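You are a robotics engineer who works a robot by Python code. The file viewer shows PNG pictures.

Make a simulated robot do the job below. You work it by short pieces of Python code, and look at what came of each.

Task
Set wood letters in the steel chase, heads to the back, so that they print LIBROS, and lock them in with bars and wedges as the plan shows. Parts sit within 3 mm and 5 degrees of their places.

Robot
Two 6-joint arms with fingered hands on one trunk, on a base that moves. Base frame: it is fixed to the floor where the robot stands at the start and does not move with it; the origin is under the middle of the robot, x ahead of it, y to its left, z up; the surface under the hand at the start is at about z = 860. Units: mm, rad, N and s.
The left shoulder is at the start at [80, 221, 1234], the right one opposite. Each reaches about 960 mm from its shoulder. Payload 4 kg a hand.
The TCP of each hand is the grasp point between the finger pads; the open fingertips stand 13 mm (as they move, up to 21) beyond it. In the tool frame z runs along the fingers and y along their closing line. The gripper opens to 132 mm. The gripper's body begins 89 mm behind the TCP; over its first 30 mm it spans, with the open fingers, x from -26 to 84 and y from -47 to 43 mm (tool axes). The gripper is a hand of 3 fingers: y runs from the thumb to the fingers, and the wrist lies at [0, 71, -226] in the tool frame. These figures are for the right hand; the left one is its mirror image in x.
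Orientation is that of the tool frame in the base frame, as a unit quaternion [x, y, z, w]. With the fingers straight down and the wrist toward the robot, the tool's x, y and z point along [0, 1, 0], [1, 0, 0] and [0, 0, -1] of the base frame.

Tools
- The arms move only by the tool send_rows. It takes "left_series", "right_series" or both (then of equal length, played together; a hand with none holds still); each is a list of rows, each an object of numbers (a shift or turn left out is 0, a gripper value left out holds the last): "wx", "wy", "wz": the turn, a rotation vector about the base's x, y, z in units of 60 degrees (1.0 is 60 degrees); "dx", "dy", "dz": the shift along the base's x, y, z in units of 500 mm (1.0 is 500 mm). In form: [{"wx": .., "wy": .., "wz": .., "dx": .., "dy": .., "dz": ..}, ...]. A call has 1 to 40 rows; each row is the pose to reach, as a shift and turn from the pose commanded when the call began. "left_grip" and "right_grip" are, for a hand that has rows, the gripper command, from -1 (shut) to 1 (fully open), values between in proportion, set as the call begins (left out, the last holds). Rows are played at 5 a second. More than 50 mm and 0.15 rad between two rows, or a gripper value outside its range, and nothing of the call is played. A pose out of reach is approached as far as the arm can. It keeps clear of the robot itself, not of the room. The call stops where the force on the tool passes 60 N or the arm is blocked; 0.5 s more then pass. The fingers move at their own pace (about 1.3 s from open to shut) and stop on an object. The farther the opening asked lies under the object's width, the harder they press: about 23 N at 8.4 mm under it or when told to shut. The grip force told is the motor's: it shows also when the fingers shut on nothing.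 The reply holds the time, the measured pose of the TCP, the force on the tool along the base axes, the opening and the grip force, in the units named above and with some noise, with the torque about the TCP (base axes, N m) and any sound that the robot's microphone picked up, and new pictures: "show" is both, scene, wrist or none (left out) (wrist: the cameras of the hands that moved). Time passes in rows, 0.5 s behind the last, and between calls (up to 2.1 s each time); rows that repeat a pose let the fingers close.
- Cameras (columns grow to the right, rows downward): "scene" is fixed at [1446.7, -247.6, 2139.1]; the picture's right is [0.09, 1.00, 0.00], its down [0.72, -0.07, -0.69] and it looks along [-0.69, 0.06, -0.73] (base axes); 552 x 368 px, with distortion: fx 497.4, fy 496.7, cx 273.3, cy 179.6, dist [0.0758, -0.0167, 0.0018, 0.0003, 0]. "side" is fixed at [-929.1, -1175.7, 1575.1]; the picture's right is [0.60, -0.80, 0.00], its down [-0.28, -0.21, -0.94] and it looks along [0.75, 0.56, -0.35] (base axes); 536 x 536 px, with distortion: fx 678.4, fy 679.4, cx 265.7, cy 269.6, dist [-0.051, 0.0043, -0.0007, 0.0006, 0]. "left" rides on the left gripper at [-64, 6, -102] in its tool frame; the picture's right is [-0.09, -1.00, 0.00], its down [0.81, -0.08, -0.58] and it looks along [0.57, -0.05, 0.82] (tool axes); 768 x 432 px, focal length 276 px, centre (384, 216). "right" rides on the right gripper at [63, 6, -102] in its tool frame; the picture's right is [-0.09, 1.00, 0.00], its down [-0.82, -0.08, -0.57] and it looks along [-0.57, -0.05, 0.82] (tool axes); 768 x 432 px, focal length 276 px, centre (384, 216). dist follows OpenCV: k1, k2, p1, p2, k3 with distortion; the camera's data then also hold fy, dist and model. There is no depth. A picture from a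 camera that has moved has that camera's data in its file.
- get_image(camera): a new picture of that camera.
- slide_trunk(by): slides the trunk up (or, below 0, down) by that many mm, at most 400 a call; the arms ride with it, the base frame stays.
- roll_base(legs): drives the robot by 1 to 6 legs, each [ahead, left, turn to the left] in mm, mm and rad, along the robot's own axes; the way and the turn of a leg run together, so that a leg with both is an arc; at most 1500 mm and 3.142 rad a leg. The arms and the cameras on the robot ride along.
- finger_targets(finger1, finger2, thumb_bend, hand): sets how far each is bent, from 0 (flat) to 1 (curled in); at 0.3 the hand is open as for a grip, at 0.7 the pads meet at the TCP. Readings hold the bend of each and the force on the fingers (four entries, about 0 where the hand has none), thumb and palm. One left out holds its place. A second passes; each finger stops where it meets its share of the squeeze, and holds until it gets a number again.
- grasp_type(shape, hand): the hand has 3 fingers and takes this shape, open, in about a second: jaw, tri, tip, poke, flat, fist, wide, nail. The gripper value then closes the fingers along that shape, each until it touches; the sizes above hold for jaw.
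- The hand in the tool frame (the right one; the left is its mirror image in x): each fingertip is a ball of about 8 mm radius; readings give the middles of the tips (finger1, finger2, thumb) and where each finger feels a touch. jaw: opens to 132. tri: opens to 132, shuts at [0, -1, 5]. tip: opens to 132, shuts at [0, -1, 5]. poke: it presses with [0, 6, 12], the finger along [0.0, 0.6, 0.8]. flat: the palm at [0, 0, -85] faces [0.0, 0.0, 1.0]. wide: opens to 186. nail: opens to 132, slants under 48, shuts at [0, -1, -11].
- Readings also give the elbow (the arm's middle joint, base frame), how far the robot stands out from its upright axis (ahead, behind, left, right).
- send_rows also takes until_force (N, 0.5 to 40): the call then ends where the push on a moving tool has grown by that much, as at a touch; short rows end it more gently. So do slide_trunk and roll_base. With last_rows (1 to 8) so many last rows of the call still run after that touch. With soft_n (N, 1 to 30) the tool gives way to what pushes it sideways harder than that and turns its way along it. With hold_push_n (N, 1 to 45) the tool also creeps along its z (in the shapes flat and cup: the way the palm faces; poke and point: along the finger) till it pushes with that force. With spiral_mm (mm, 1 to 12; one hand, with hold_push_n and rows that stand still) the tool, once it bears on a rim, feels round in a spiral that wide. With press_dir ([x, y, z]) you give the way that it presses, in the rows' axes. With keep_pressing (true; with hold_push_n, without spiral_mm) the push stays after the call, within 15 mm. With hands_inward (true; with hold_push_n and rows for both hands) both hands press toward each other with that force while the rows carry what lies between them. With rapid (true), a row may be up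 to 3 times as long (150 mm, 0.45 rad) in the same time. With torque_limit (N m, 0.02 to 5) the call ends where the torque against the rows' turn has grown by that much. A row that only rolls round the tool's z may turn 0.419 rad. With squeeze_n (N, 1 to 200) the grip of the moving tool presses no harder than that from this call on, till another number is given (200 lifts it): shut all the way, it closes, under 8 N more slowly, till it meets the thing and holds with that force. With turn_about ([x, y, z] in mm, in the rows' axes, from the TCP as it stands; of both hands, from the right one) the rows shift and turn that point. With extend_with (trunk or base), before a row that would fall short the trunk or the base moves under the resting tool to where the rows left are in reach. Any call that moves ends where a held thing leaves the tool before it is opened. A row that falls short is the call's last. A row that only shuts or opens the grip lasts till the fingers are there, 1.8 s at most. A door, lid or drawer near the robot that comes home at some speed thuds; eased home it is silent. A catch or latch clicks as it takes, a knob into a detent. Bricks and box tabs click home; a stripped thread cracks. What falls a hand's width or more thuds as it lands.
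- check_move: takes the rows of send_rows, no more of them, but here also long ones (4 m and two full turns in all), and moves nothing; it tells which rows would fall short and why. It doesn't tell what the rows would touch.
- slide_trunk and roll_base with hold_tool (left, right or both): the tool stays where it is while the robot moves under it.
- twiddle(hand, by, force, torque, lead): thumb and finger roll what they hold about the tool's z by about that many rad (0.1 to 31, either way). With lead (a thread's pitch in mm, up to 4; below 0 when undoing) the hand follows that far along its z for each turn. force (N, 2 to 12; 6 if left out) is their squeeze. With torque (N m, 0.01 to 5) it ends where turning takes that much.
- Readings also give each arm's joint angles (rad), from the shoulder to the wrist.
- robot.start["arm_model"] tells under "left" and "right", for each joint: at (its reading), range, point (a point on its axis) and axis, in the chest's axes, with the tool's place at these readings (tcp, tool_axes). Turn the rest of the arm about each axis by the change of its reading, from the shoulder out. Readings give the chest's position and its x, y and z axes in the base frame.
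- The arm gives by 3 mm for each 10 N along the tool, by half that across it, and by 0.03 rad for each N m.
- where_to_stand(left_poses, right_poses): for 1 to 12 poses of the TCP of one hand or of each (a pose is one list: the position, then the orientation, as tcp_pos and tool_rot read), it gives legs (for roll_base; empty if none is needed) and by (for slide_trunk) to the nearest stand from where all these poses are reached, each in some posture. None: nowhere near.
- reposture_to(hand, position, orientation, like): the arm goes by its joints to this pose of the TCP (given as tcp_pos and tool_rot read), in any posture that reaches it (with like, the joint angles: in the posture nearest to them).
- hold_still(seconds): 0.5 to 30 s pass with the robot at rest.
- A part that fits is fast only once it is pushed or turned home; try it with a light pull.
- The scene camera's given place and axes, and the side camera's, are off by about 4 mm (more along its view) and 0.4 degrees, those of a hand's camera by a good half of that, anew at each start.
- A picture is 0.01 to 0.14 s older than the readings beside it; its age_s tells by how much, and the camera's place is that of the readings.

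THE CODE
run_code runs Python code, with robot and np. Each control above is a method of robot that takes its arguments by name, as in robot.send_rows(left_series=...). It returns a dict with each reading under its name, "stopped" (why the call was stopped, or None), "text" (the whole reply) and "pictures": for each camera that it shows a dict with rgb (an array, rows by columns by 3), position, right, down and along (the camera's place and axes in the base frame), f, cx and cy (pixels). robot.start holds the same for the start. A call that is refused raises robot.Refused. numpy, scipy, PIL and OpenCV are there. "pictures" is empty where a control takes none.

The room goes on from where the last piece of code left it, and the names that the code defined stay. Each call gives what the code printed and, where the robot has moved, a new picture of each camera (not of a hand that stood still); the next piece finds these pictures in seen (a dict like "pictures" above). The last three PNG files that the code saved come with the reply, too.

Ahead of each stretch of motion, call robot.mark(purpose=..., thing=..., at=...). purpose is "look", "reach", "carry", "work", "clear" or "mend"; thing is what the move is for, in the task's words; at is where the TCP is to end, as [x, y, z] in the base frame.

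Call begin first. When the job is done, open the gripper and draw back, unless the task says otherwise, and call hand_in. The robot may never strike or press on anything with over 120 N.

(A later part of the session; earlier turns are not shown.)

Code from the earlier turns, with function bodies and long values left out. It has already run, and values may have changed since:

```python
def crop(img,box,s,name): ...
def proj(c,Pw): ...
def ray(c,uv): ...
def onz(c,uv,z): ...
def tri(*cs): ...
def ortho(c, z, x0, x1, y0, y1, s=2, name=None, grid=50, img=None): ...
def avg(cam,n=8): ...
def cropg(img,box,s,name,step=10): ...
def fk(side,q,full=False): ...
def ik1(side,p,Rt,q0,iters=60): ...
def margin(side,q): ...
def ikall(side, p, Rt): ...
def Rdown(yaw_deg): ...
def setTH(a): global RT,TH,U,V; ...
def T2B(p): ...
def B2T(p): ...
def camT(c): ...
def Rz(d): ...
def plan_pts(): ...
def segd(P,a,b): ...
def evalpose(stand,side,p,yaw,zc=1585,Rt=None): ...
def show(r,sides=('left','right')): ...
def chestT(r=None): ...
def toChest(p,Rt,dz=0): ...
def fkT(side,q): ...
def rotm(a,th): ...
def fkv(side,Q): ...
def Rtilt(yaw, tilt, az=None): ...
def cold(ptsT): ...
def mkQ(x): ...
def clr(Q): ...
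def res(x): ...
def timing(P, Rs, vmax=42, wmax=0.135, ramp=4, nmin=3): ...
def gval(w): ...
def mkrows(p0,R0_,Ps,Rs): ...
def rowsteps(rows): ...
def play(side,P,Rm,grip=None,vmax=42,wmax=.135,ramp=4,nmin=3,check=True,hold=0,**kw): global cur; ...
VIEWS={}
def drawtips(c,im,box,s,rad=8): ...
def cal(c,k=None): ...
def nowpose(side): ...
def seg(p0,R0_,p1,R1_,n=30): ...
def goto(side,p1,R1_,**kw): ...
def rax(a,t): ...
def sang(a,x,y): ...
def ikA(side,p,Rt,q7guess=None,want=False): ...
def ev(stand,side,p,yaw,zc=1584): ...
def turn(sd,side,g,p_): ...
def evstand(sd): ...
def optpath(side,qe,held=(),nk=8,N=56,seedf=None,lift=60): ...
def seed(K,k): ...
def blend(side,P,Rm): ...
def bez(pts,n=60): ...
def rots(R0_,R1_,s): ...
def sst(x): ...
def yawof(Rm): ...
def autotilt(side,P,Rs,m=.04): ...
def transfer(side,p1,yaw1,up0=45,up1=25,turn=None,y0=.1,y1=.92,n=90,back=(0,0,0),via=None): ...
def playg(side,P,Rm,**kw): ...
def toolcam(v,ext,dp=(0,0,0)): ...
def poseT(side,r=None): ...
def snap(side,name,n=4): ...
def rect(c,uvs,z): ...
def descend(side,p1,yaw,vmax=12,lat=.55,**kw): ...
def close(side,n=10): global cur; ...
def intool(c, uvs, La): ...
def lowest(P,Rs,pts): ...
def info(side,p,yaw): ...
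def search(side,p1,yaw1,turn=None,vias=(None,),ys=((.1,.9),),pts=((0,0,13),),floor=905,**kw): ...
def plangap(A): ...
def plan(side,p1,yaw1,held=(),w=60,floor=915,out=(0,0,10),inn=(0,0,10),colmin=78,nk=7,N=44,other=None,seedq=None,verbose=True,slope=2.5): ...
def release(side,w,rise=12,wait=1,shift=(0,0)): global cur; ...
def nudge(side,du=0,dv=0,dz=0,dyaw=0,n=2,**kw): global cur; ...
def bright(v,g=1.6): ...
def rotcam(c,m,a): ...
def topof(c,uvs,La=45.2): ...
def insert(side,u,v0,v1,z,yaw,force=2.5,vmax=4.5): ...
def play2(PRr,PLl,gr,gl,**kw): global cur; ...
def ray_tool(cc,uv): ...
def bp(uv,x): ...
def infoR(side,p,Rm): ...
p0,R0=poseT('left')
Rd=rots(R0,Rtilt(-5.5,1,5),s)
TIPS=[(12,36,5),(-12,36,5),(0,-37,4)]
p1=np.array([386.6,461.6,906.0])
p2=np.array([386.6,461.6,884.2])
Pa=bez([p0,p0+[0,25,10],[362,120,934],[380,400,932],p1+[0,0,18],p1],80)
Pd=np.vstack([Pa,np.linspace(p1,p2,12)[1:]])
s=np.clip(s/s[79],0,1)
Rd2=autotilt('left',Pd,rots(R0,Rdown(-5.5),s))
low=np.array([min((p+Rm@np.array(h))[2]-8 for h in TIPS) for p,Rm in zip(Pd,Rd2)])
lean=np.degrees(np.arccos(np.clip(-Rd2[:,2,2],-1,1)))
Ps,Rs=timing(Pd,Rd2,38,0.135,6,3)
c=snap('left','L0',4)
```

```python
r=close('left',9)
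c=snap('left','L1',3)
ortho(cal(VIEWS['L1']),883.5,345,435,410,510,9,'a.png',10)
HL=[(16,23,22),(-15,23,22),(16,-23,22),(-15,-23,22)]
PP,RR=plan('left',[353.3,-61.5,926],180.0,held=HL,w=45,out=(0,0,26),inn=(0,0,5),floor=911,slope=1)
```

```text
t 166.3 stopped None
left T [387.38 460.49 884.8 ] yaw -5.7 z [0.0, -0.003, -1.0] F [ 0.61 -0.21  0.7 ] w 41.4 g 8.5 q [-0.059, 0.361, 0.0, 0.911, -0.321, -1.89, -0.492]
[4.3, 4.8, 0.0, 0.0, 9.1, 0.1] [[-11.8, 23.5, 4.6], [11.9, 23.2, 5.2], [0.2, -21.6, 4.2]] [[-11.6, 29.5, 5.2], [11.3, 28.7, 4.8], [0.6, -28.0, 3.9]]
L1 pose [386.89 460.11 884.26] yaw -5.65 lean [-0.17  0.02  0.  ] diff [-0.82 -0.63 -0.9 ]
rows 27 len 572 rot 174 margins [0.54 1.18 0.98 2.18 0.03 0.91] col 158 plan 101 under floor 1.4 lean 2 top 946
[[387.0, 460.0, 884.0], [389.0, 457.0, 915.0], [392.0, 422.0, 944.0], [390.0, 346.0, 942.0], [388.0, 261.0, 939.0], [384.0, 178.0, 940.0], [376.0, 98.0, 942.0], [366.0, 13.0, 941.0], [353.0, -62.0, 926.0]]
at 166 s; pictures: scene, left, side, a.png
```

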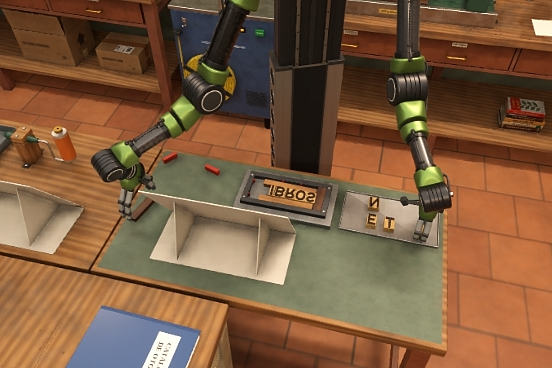

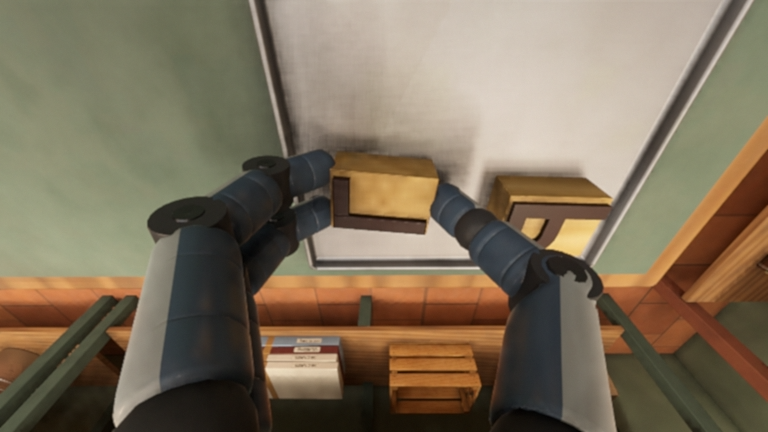

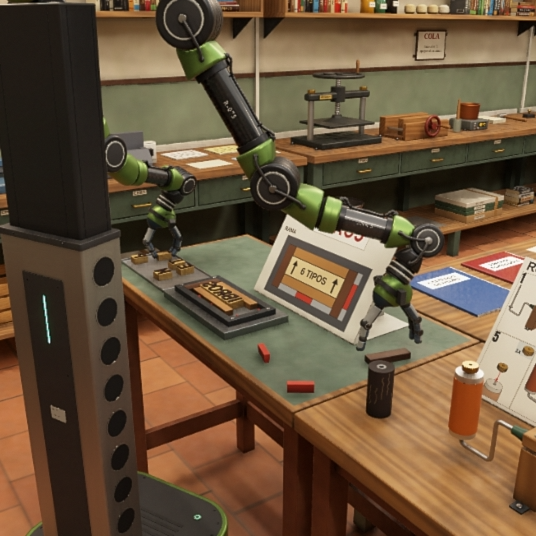

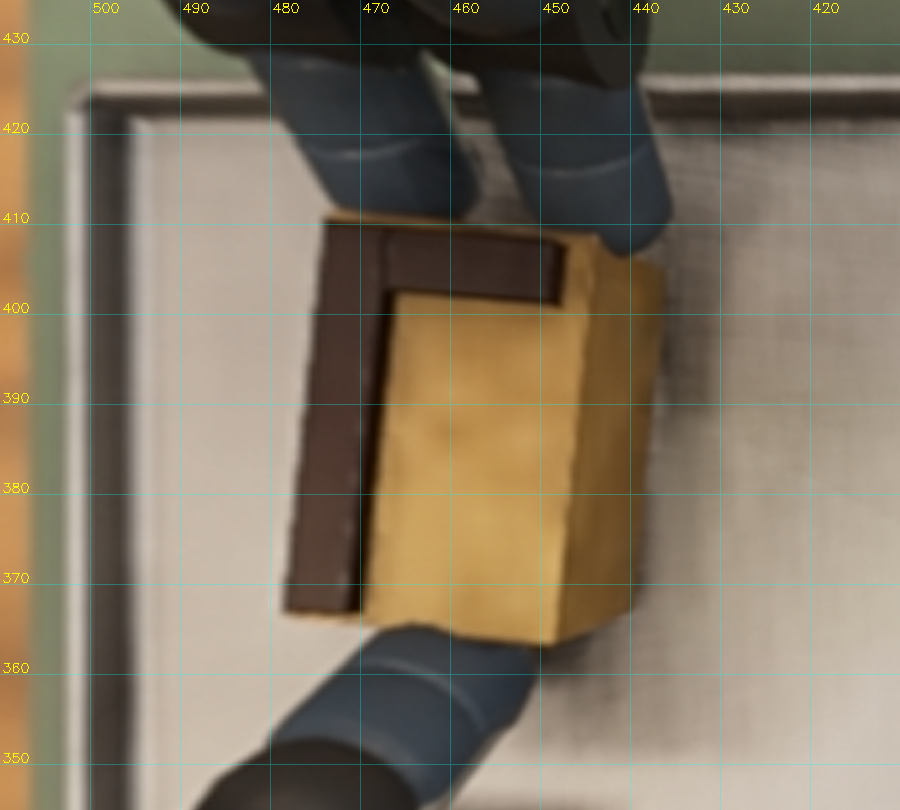

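```python
PP,RR=plan('left',[353.8,-60.7,926],180.0,held=HL,w=45,out=(0,0,26),inn=(0,0,5),floor=911,slope=1)
assert PP[:,0].max()<400
robot.mark(purpose="carry", thing="wood letter L", at=T2B([353.8,-49,911]).tolist())
r=play('left',PP,RR,vmax=36)
c=snap('left','L2',4)
cc=cal(VIEWS['L2'])
ztop=c['tcp'][2]-0.8; print(ztop, c['tips'])
ortho(cc,ztop,310,400,-110,10,8,'a.png',10)
ortho(cc,897,310,400,-110,10,8,'b.png',10)
```

```text
rows 27 len 571 rot 174 margins [0.55 1.18 0.98 2.18 0.03 0.9 ] col 159 plan 101 under floor 1.4 lean 2 top 946
[[387.0, 460.0, 884.0], [389.0, 457.0, 915.0], [392.0, 422.0, 944.0], [390.0, 347.0, 942.0], [388.0, 262.0, 939.0], [384.0, 179.0, 940.0], [376.0, 98.0, 942.0], [367.0, 14.0, 941.0], [354.0, -61.0, 926.0]]
27 rows t 172.1 stopped None
left T [353.96 -58.43 925.9 ] yaw 179.8 z [-0.01, -0.0, -1.0] F [ 0.07 -0.19 -0.2 ] w 41.4 g 9.0 q [-1.319, 0.14, 0.0, 1.351, -0.585, -1.079, -2.101]
L2 pose [353.65 -58.36 926.31] yaw 179.83 lean [0.15 0.46 0.  ] diff [-0.53  0.11  0.68]
925.507482525647 [[-11.6  29.5   5.2]
 [ 11.3  28.7   4.8]
 [  0.6 -28.    3.9]]
at 172 s; pictures: scene, left, side, a.png, b.png
```

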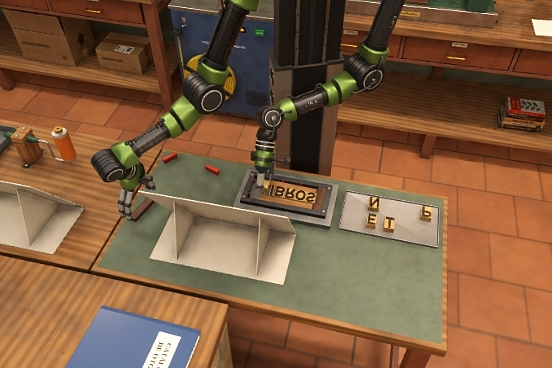

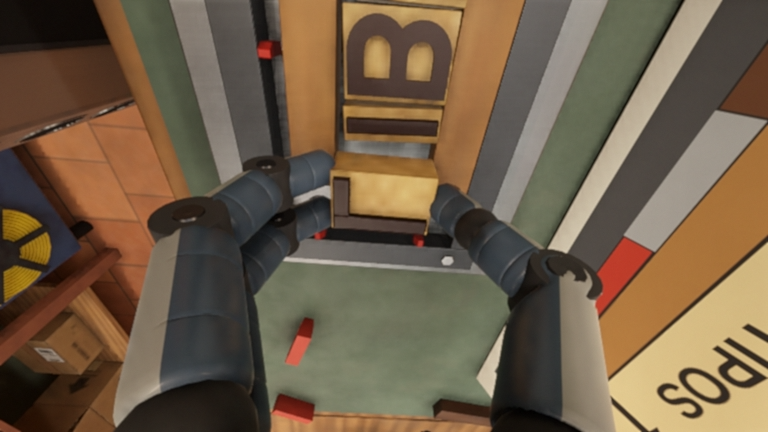

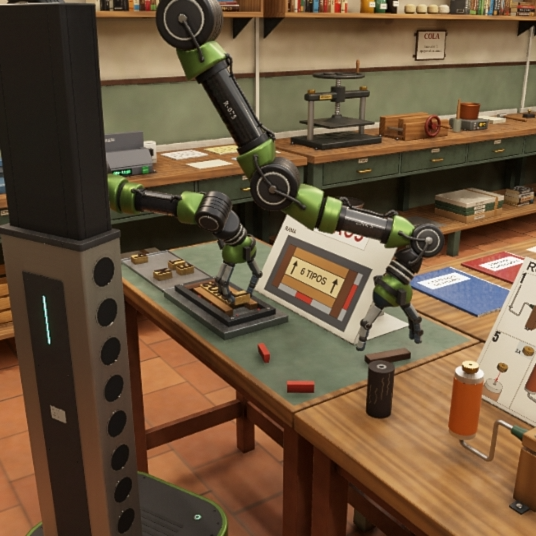

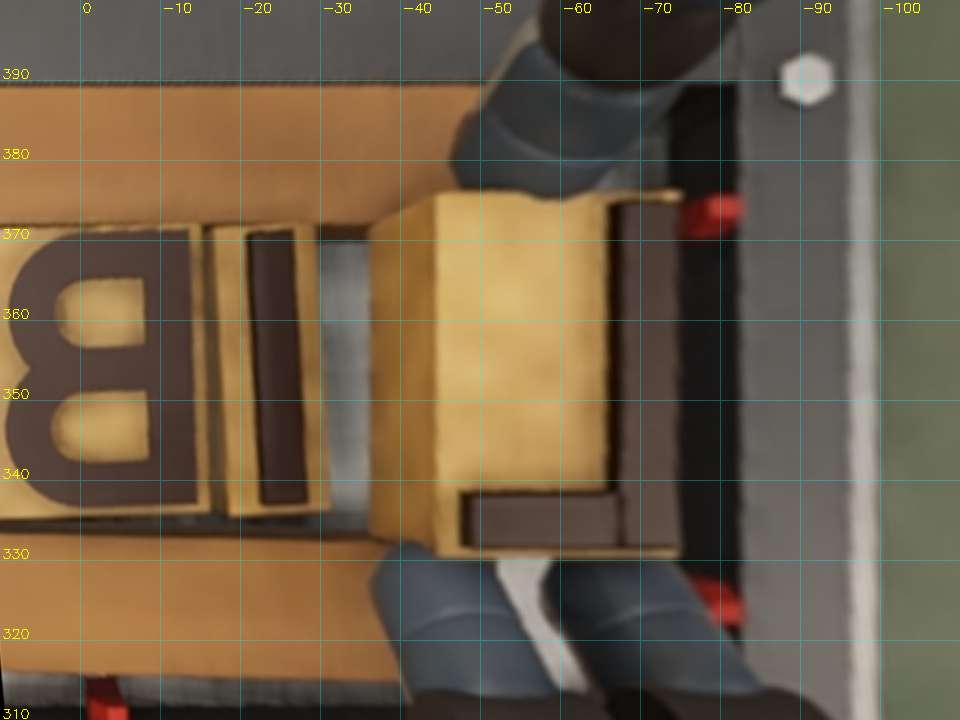

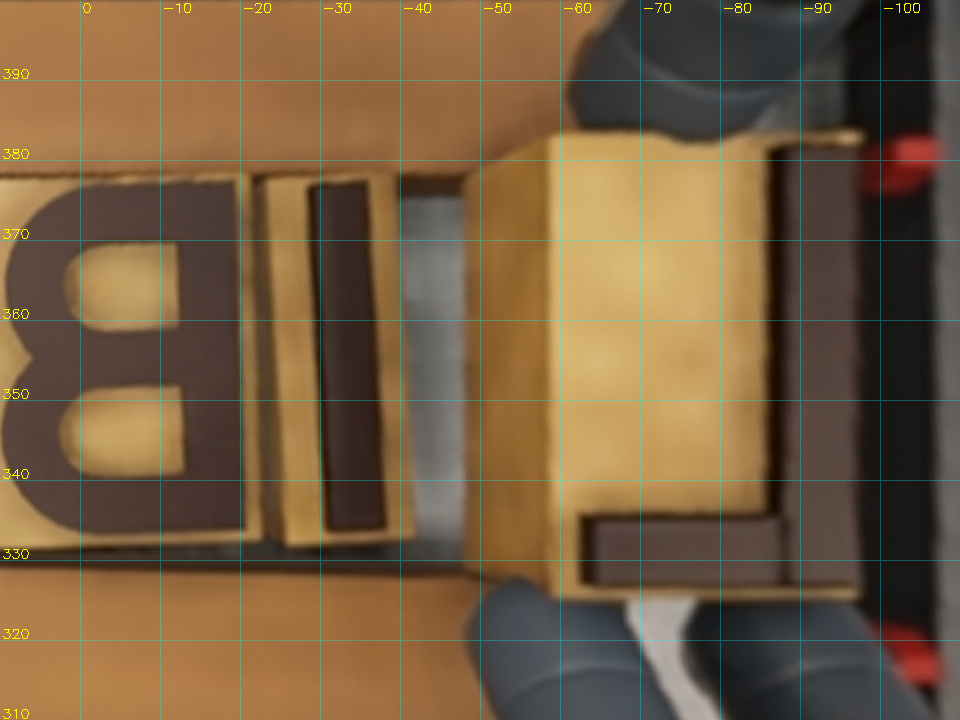

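```python
r=insert('left',353.7,-58.6,-46.5,911.6,180.0,force=2.5)
c=snap('left','L3',4)
ortho(cal(VIEWS['L3']),901.3,310,400,-90,30,8,'b.png',10)
```

```text
8 rows t 174.1 stopped None
left T [353.65 -50.15 911.3 ] yaw -179.7 z [0.001, -0.008, -1.0] F [ 0.84 -2.35  0.5 ] w 40.9 g 9.0 q [-1.309, 0.124, 0.0, 1.325, -0.604, -1.031, -2.066]
[4.2, 4.8, 0.0, 0.1, 8.7, 0.0] [[-11.8, 22.8, 4.5], [11.1, 22.8, 5.6], [-0.3, -22.0, 4.1]]
L3 pose [353.05 -50.41 911.21] yaw -179.71 lean [-0.32 -0.15  0.  ] diff [-1.   -0.44 -0.14]
at 174 s; pictures: scene, left, side, b.png
```

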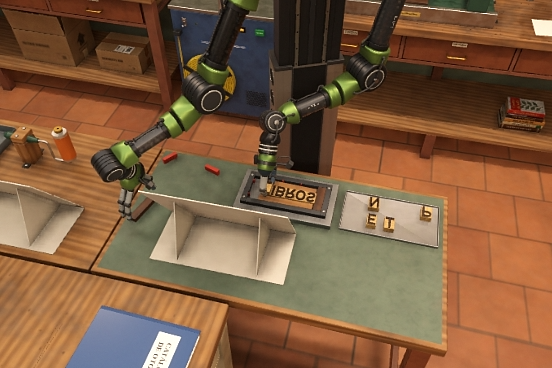

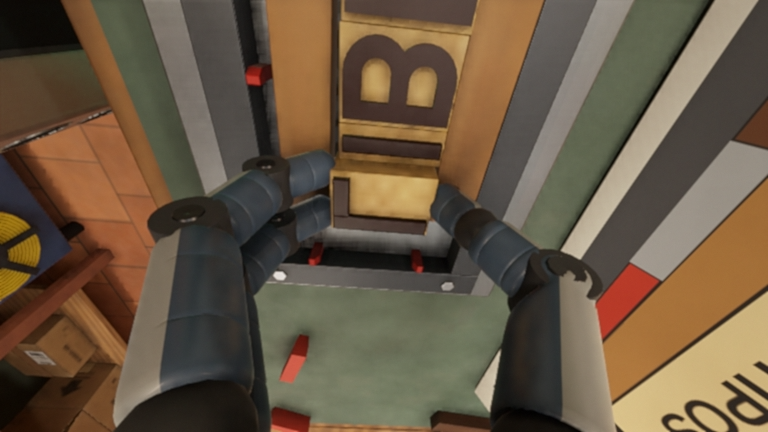

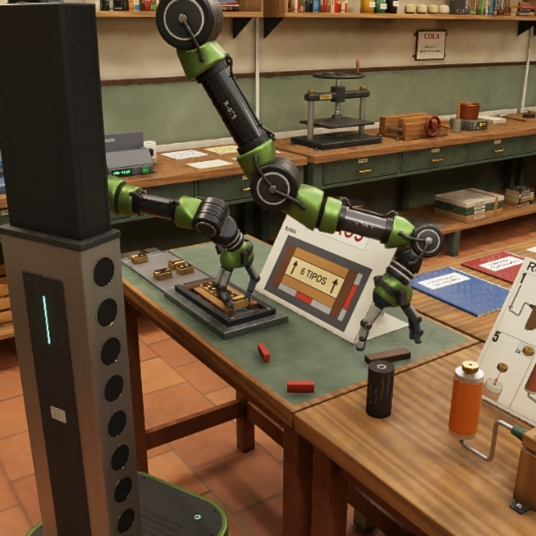

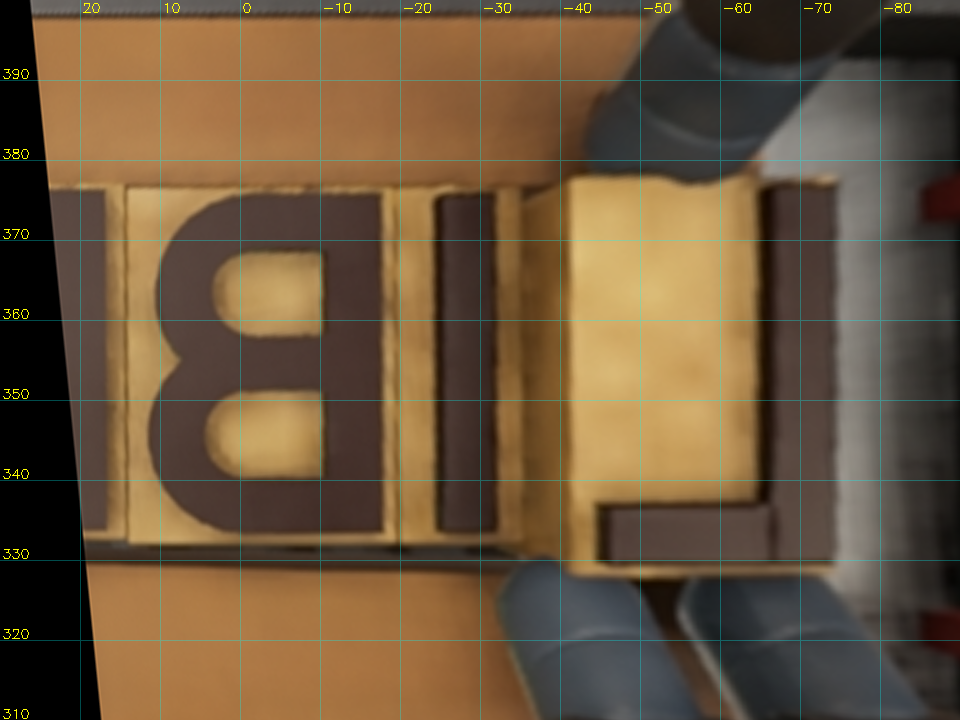

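```python
robot.mark(purpose="clear", thing="wood letter L", at=T2B([353.6,-50,925]).tolist())
r=release('left',55,rise=14)
c=snap('left','L4',4)
ortho(cal(VIEWS['L4']),901.3,290,410,-120,30,6,'a.png',10)
c=snap('right','db1',4)
ortho(cal(VIEWS['db1']),876.5,440,580,-490,-380,7,'b.png',10)
```

```text
t 176.2 stopped None
left T [352.69 -47.19 924.9 ] yaw -179.6 z [0.001, -0.006, -1.0] F [-0.1   0.28  0.4 ] w 54.5 g 0.1 q [-1.307, 0.113, 0.0, 1.375, -0.59, -1.065, -2.094]
L4 pose [352.81 -48.4  923.9 ] yaw -179.66 lean [-0.24 -0.16  0.  ] diff [ 0.19 -2.01 -1.67]
db1 pose [ 510.62 -437.77  907.55] yaw -13.21 lean [-0.1   0.22  0.  ] diff [-0.8   1.02  0.58]
at 176 s; pictures: scene, left, side, a.png, b.png
```

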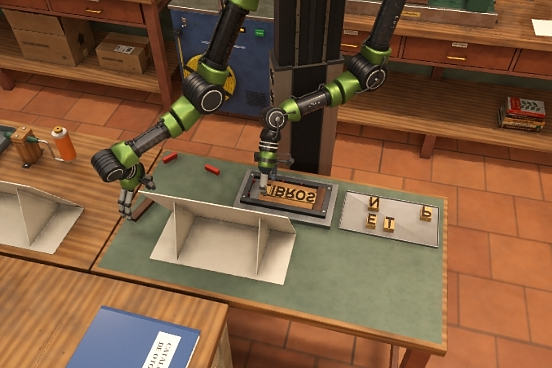

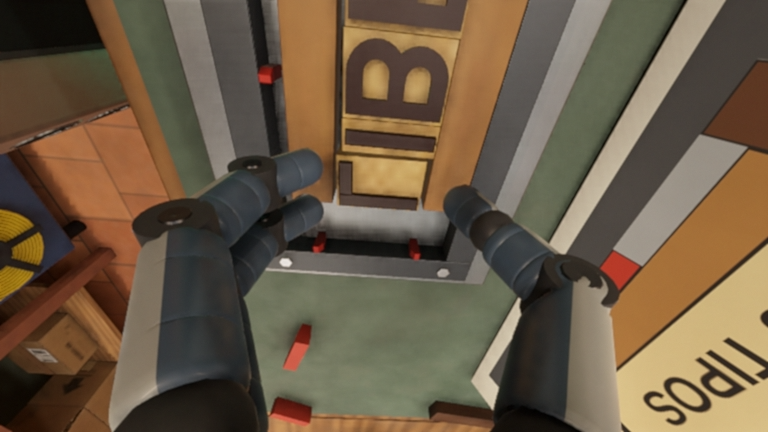

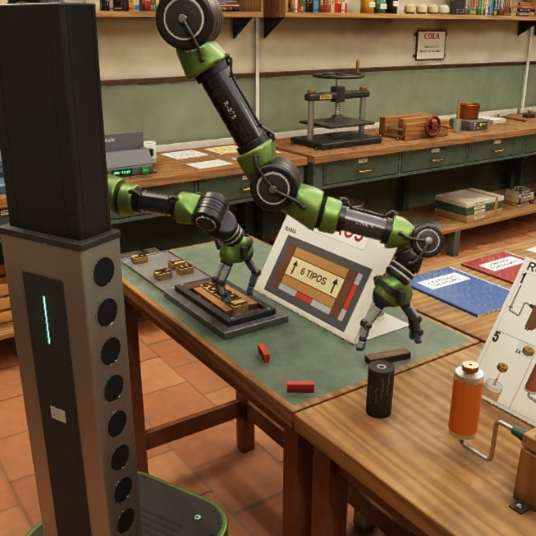

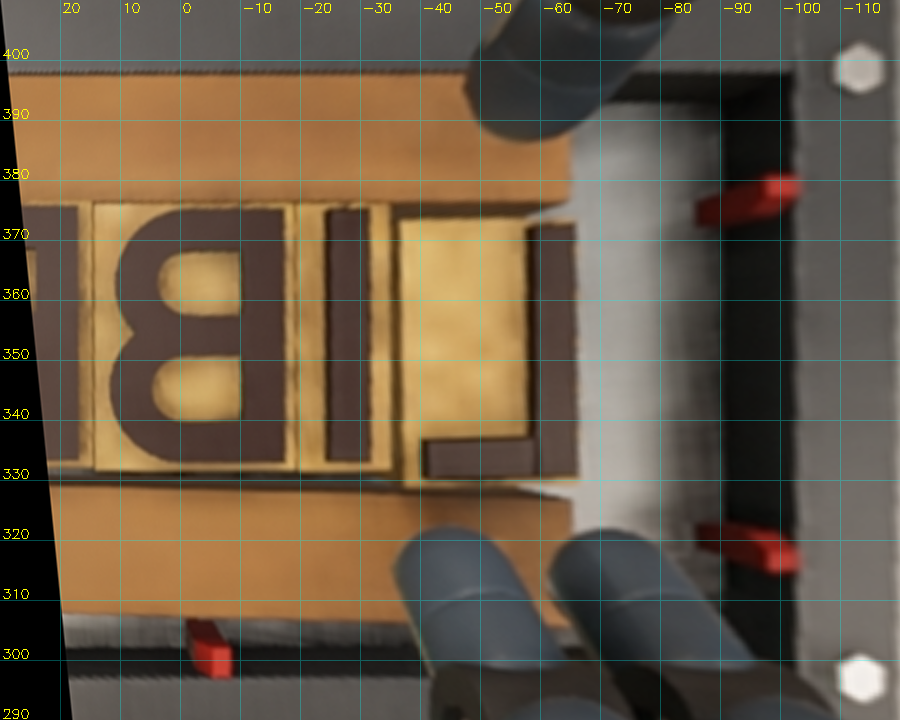

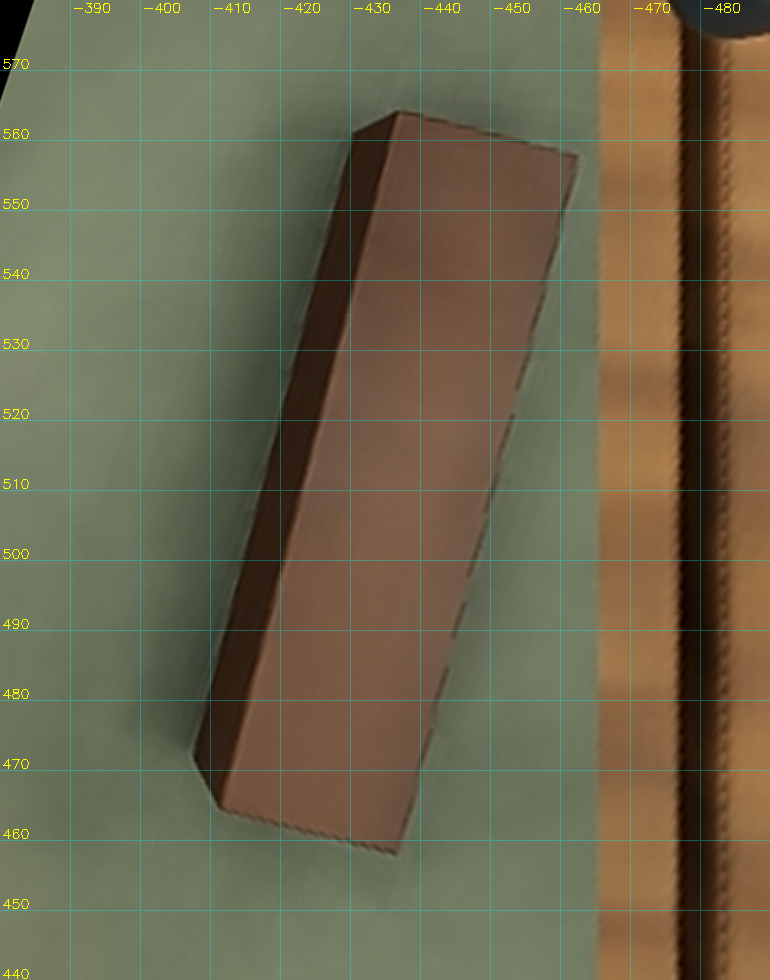

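```python
info('left',[350,250,985],180)
p0,R0=poseT('left'); p1=np.array([350,250,985.])
Pd=bez([p0,p0+[0,10,30],[352,120,980],p1],60)
s=np.r_[0,np.cumsum(np.linalg.norm(np.diff(Pd,axis=0),axis=1))]; s/=s[-1]
Rd=rots(R0,Rdown(180),s)
for p in Pd[::12]: info('left',np.round(p),180)
ok=play('left',Pd,Rd,vmax=38,check='only')
```

```text
left [350, 250, 985] 180 True [-0.51 -0.29  1.95 -0.04 -0.97 -3.07] m -0.07 col 153
left [353. -48. 924.] 180 True [-1.3   0.12  1.37 -0.59 -1.06 -2.11] m 0.57 col 159
left [353. -25. 942.] 180 True [-1.26  0.06  1.49 -0.55 -1.09 -2.18] m 0.61 col 160
left [352.  26. 957.] 180 True [-1.17 -0.04  1.65 -0.49 -1.09 -2.31] m 0.69 col 165
left [352.  95. 971.] 180 True [-1.01 -0.15  1.8  -0.4  -1.06 -2.49] m 0.51 col 171
left [351. 175. 980.] 180 True [-0.77 -0.25  1.91 -0.24 -1.   -2.76] m 0.24 col 168
CHECK: left hand would fall short: row 11, 12 (row 11: joint 6 at its end (1 is at the shoulder); short by 5.0 mm and 0.0 rad; no clear posture reaches the last pose from here; it does with the base 100.0 mm ahead and 0.0 to the left; it does with the tool turned by [-0.087, -0.244, 0.0] rad about the base axes; with extend_with the robot looks for a place from which the rows are in reach)
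left fingertips at the last pose, as now bent (base frame): [[386.0, 141.0, 982.0], [377.0, 118.0, 982.0], [448.0, 105.0, 983.0]]
at 176 s; pictures: scene, side
```

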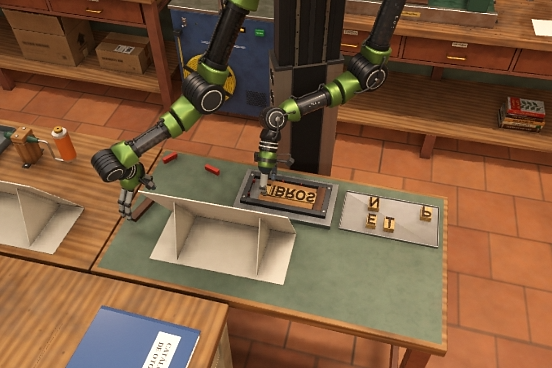

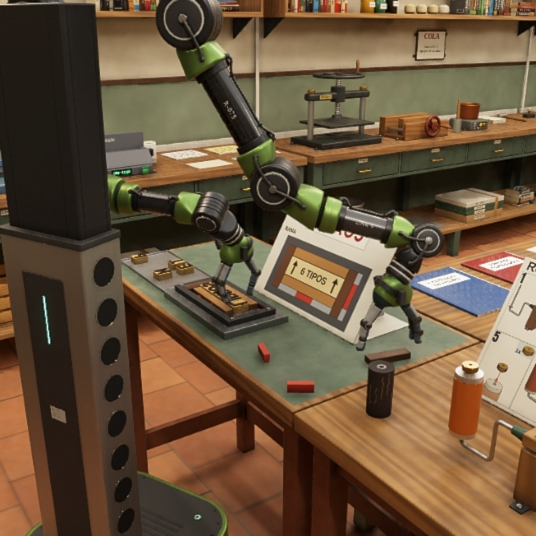

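```python
p1=np.array([350,240,985.])
info('left',p1,198)
Pd=bez([p0,p0+[0,10,30],[352,120,980],p1],60)
s=np.r_[0,np.cumsum(np.linalg.norm(np.diff(Pd,axis=0),axis=1))]; s/=s[-1]
Rd=rots(R0,Rdown(198),s)
robot.mark(purpose="clear", thing="wood letter L", at=T2B(p1).tolist())
r=play('left',Pd,Rd,vmax=40)
if r is not None:
    robot.mark(purpose="reach", thing="second short bar", at=T2B([511.2,-436.9,878]).tolist())
    r=goto('right',[511.2,-436.8,878.0],Rdown(-14.5),vmax=10,wmax=.06,ramp=2,until_force=5)
    c=snap('right','db2',4)
    ortho(cal(VIEWS['db2']),876.5,440,580,-490,-380,7,'b.png',10)
    print(c['tips'])
```

```text
left [350. 240. 985.] 198 True [-0.62 -0.27  1.94 -0.35 -1.06 -2.58] m 0.42 col 161
11 rows t 179.0 stopped None
left T [349.44 242.12 986.2 ] yaw -162.0 z [0.001, 0.002, -1.0] F [-0.16  0.15  0.5 ] w 54.5 g 0.1 q [-0.632, -0.276, 0.0, 1.951, -0.358, -1.065, -2.573]
5 rows t 180.9 stopped None
right T [ 511.28 -435.34  878.7 ] yaw -14.0 z [0.004, -0.001, -1.0] F [-0.81 -0.71  0.6 ] w 122.4 g 0.0 q [1.159, 0.435, 0.0, 0.78, -0.3, -1.843, -0.449]
db2 pose [ 510.61 -435.39  878.29] yaw -14.10 lean [ 0.   -0.15  0.  ] diff [-1.12 -0.09 -0.68]
[[ 11.9  69.7   6.3]
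 [-12.3  68.1   6.6]
 [ -0.2 -70.3   4.2]]
at 181 s; pictures: scene, right, left, side, b.png
```

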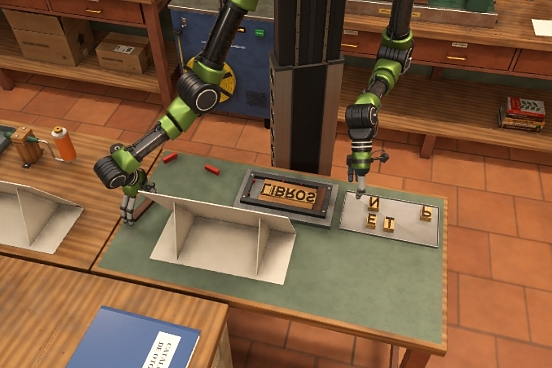

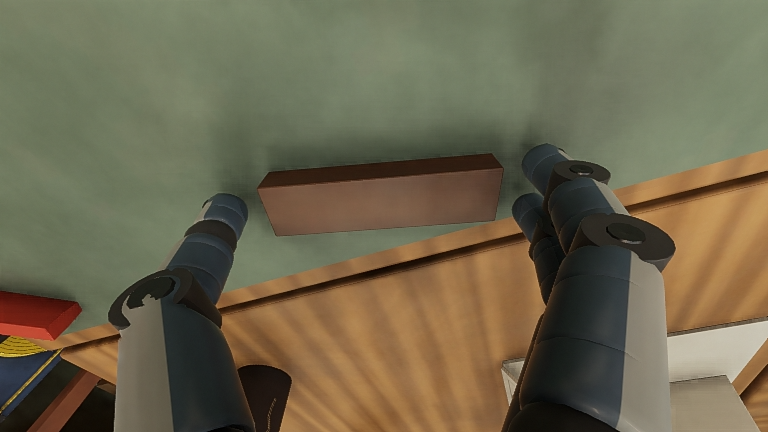

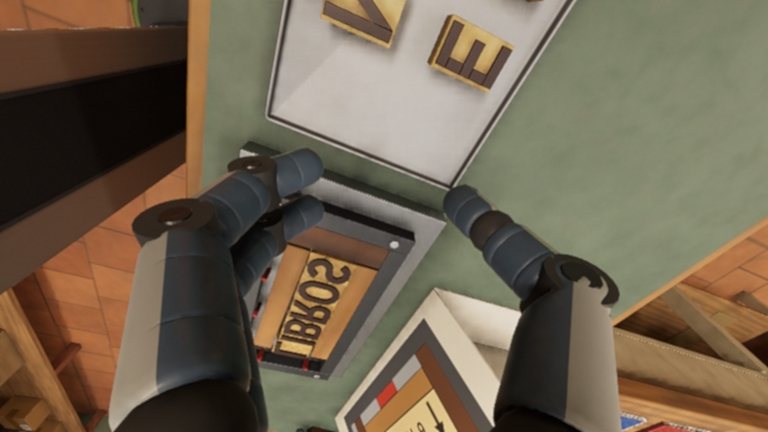

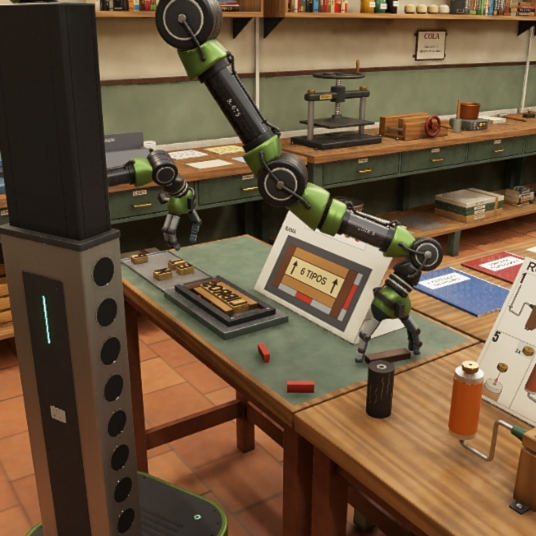

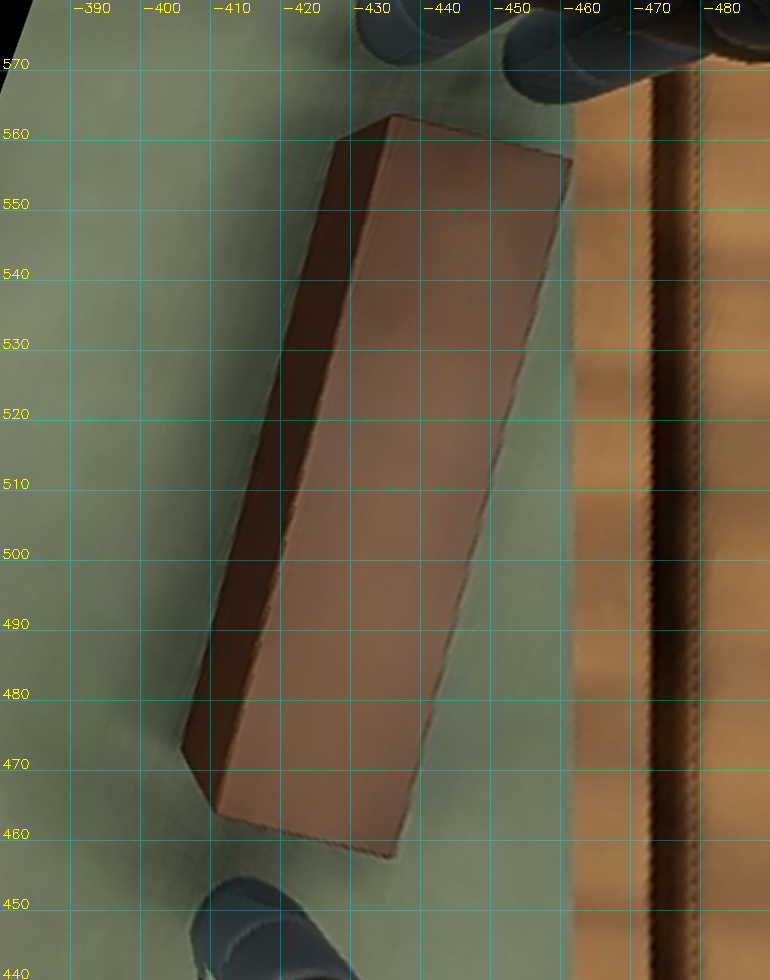

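```python
r=nudge('right',du=-0.2,dv=-0.9,dz=-0.3,n=1)
r=close('right',10)
c=snap('right','db3',4)
ortho(cal(VIEWS['db3']),876.5,440,580,-490,-380,7,'b.png',10)
```

```text
t 181.1 stopped None
right T [ 511.13 -435.5   878.7 ] yaw -14.0 z [0.004, -0.001, -1.0] F [ 0.52  0.61 -0.1 ] w 122.4 g 0.1 q [1.159, 0.435, 0.0, 0.78, -0.3, -1.843, -0.449]
t 182.8 stopped None
right T [ 511.49 -436.22  878.2 ] yaw -14.0 z [0.001, -0.001, -1.0] F [-0.52  0.56 -0.5 ] w 99.6 g 10.1 q [1.159, 0.438, 0.0, 0.773, -0.3, -1.841, -0.449]
[4.5, 4.4, 0.1, 0.1, 8.8, 0.0] [[10.7, 52.5, 4.8], [-11.7, 53.0, 6.2], [-0.7, -51.4, 3.1]] [[11.6, 59.5, 5.1], [-11.8, 59.8, 6.8], [-0.9, -57.1, 4.6]]
db3 pose [ 511.06 -436.51  878.27] yaw -14.13 lean [-0.01 -0.11  0.  ] diff [-0.72 -0.5   0.11]
at 183 s; pictures: scene, right, side, b.png
```

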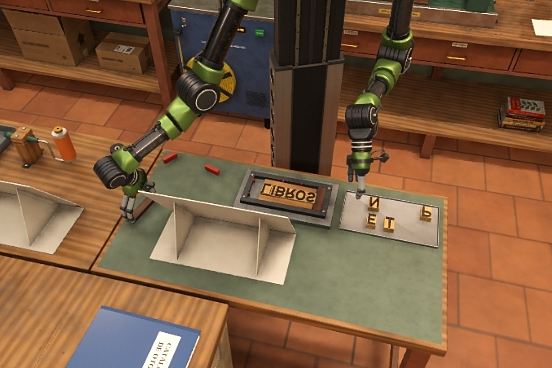

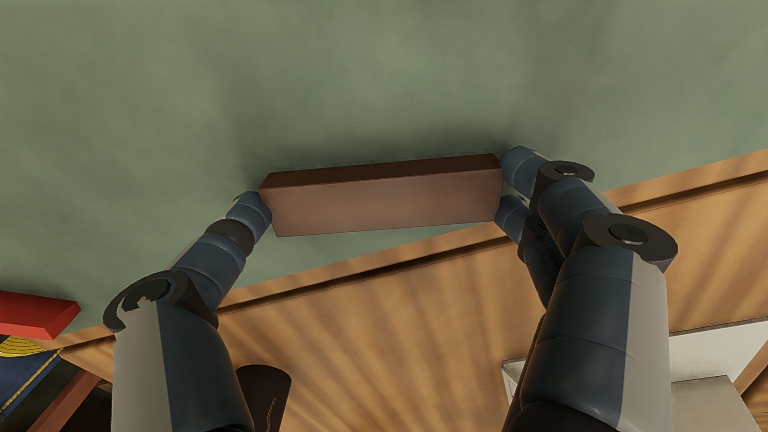

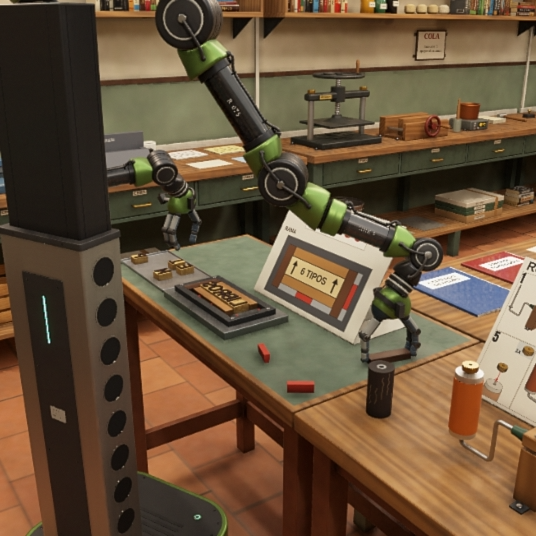

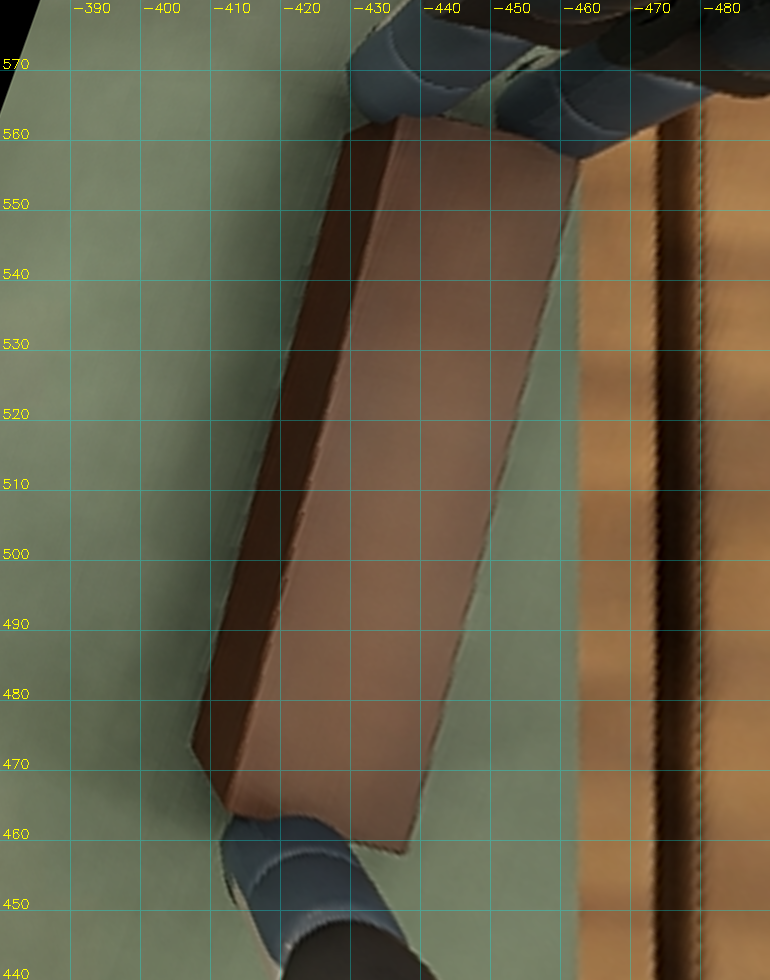

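```python
HD=[(12.2,52,18),(-14.2,52,18),(12.2,-52,18),(-14.2,-52,18)]
info('right',[347,-87,926],180); info('right',[347,-80,910],180)
PP,RR=plan('right',[347.0,-87.0,924],180.0,held=HD,w=104,out=(0,0,15),inn=(0,0,6),floor=910,slope=0.5)
yw=np.degrees(np.unwrap(np.arctan2(RR[:,1,1],RR[:,0,1]))); lean=np.degrees(np.arccos(np.clip(-RR[:,2,2],-1,1)))
low=np.array([min((p+Rm@np.array(h))[2] for h in HD) for p,Rm in zip(PP,RR)])
print(np.round(np.c_[PP,yw,lean,low][::8],0))
ok=play('right',PP,RR,vmax=36,check='only')
```

```text
right [347, -87, 926] 180 True [-0.07 -0.75  2.03 -0.51 -0.72 -2.34] m 0.40 col 117
right [347, -80, 910] 180 True [-0.13 -0.72  1.97 -0.57 -0.72 -2.23] m 0.43 col 131
rows 30 len 483 rot 196 margins [0.7  0.4  0.52 2.11 0.05 0.66] col 78 plan 23 under floor 0.1 lean 13 top 958
[[511.0, -437.0, 878.0], [485.0, -432.0, 913.0], [439.0, -395.0, 953.0], [447.0, -335.0, 956.0], [456.0, -260.0, 946.0], [445.0, -188.0, 938.0], [417.0, -143.0, 932.0], [381.0, -111.0, 930.0], [347.0, -87.0, 924.0]]
[[ 511. -437.  878.  -14.    0.  860.]
 [ 511. -437.  892.  -14.    0.  873.]
 [ 491. -434.  908.   -3.    2.  889.]
 [ 465. -424.  928.   10.    4.  908.]
 [ 445. -408.  946.   21.    7.  925.]
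 [ 437. -387.  956.   33.    9.  933.]
 [ 440. -363.  958.   45.   11.  935.]
 [ 447. -335.  956.   56.   12.  932.]
 [ 453. -304.  952.   67.   13.  929.]
 [ 456. -272.  947.   78.   13.  924.]
 [ 455. -239.  943.   89.   13.  921.]
 [ 450. -209.  940.  100.   12.  918.]
 [ 443. -182.  937.  111.   10.  916.]
 [ 432. -161.  935.  122.    9.  914.]
 [ 418. -145.  932.  133.    7.  912.]
 [ 404. -131.  931.  144.    5.  911.]
 [ 389. -117.  931.  155.    3.  910.]
 [ 373. -104.  930.  165.    2.  910.]
 [ 356.  -92.  930.  175.    1.  911.]]
ok 30 (np.float64(23.235924807692182), np.float64(0.13330569673531698))
at 183 s; pictures: scene, side
```

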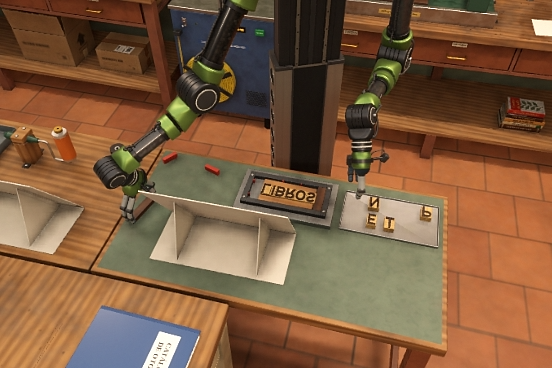

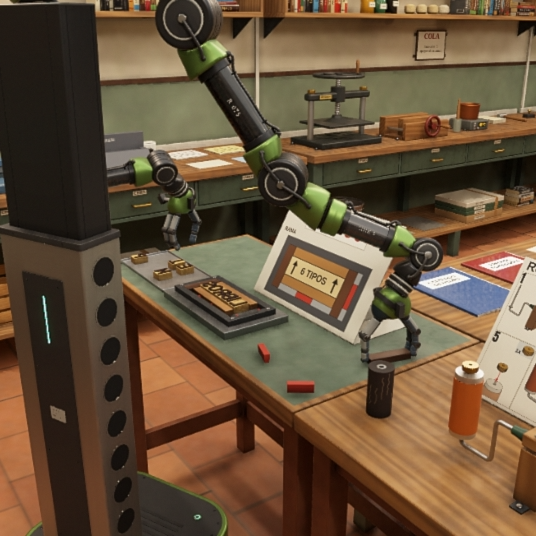

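```python
robot.mark(purpose="carry", thing="second short bar", at=T2B([347,-80,911]).tolist())
r=play('right',PP,RR,vmax=36)
c=snap('right','db4',6)
cc=cal(VIEWS['db4'])
ztop=c['tcp'][2]-1.8; print(ztop, c['tips'])
ortho(cc,ztop,280,415,-135,-35,8,'a.png',10)
ortho(cc,897,280,415,-135,-35,8,'b.png',10)
```

```text
30 rows t 190.0 stopped None
right T [345.11 -86.15 925.4 ] yaw 179.8 z [-0.0, 0.003, -1.0] F [0.21 0.29 0.1 ] w 99.8 g 9.8 q [-0.042, -0.757, 0.0, 2.032, -0.494, -0.7, -2.358]
db4 pose [345.27 -86.46 924.19] yaw 179.81 lean [0.11 0.02 0.  ] diff [ 0.27 -0.52 -2.02]
922.3858127999697 [[ 13.   58.1   5.3]
 [-12.   57.    6.1]
 [ -0.9 -57.1   4.6]]
at 190 s; pictures: scene, right, side, a.png, b.png
```

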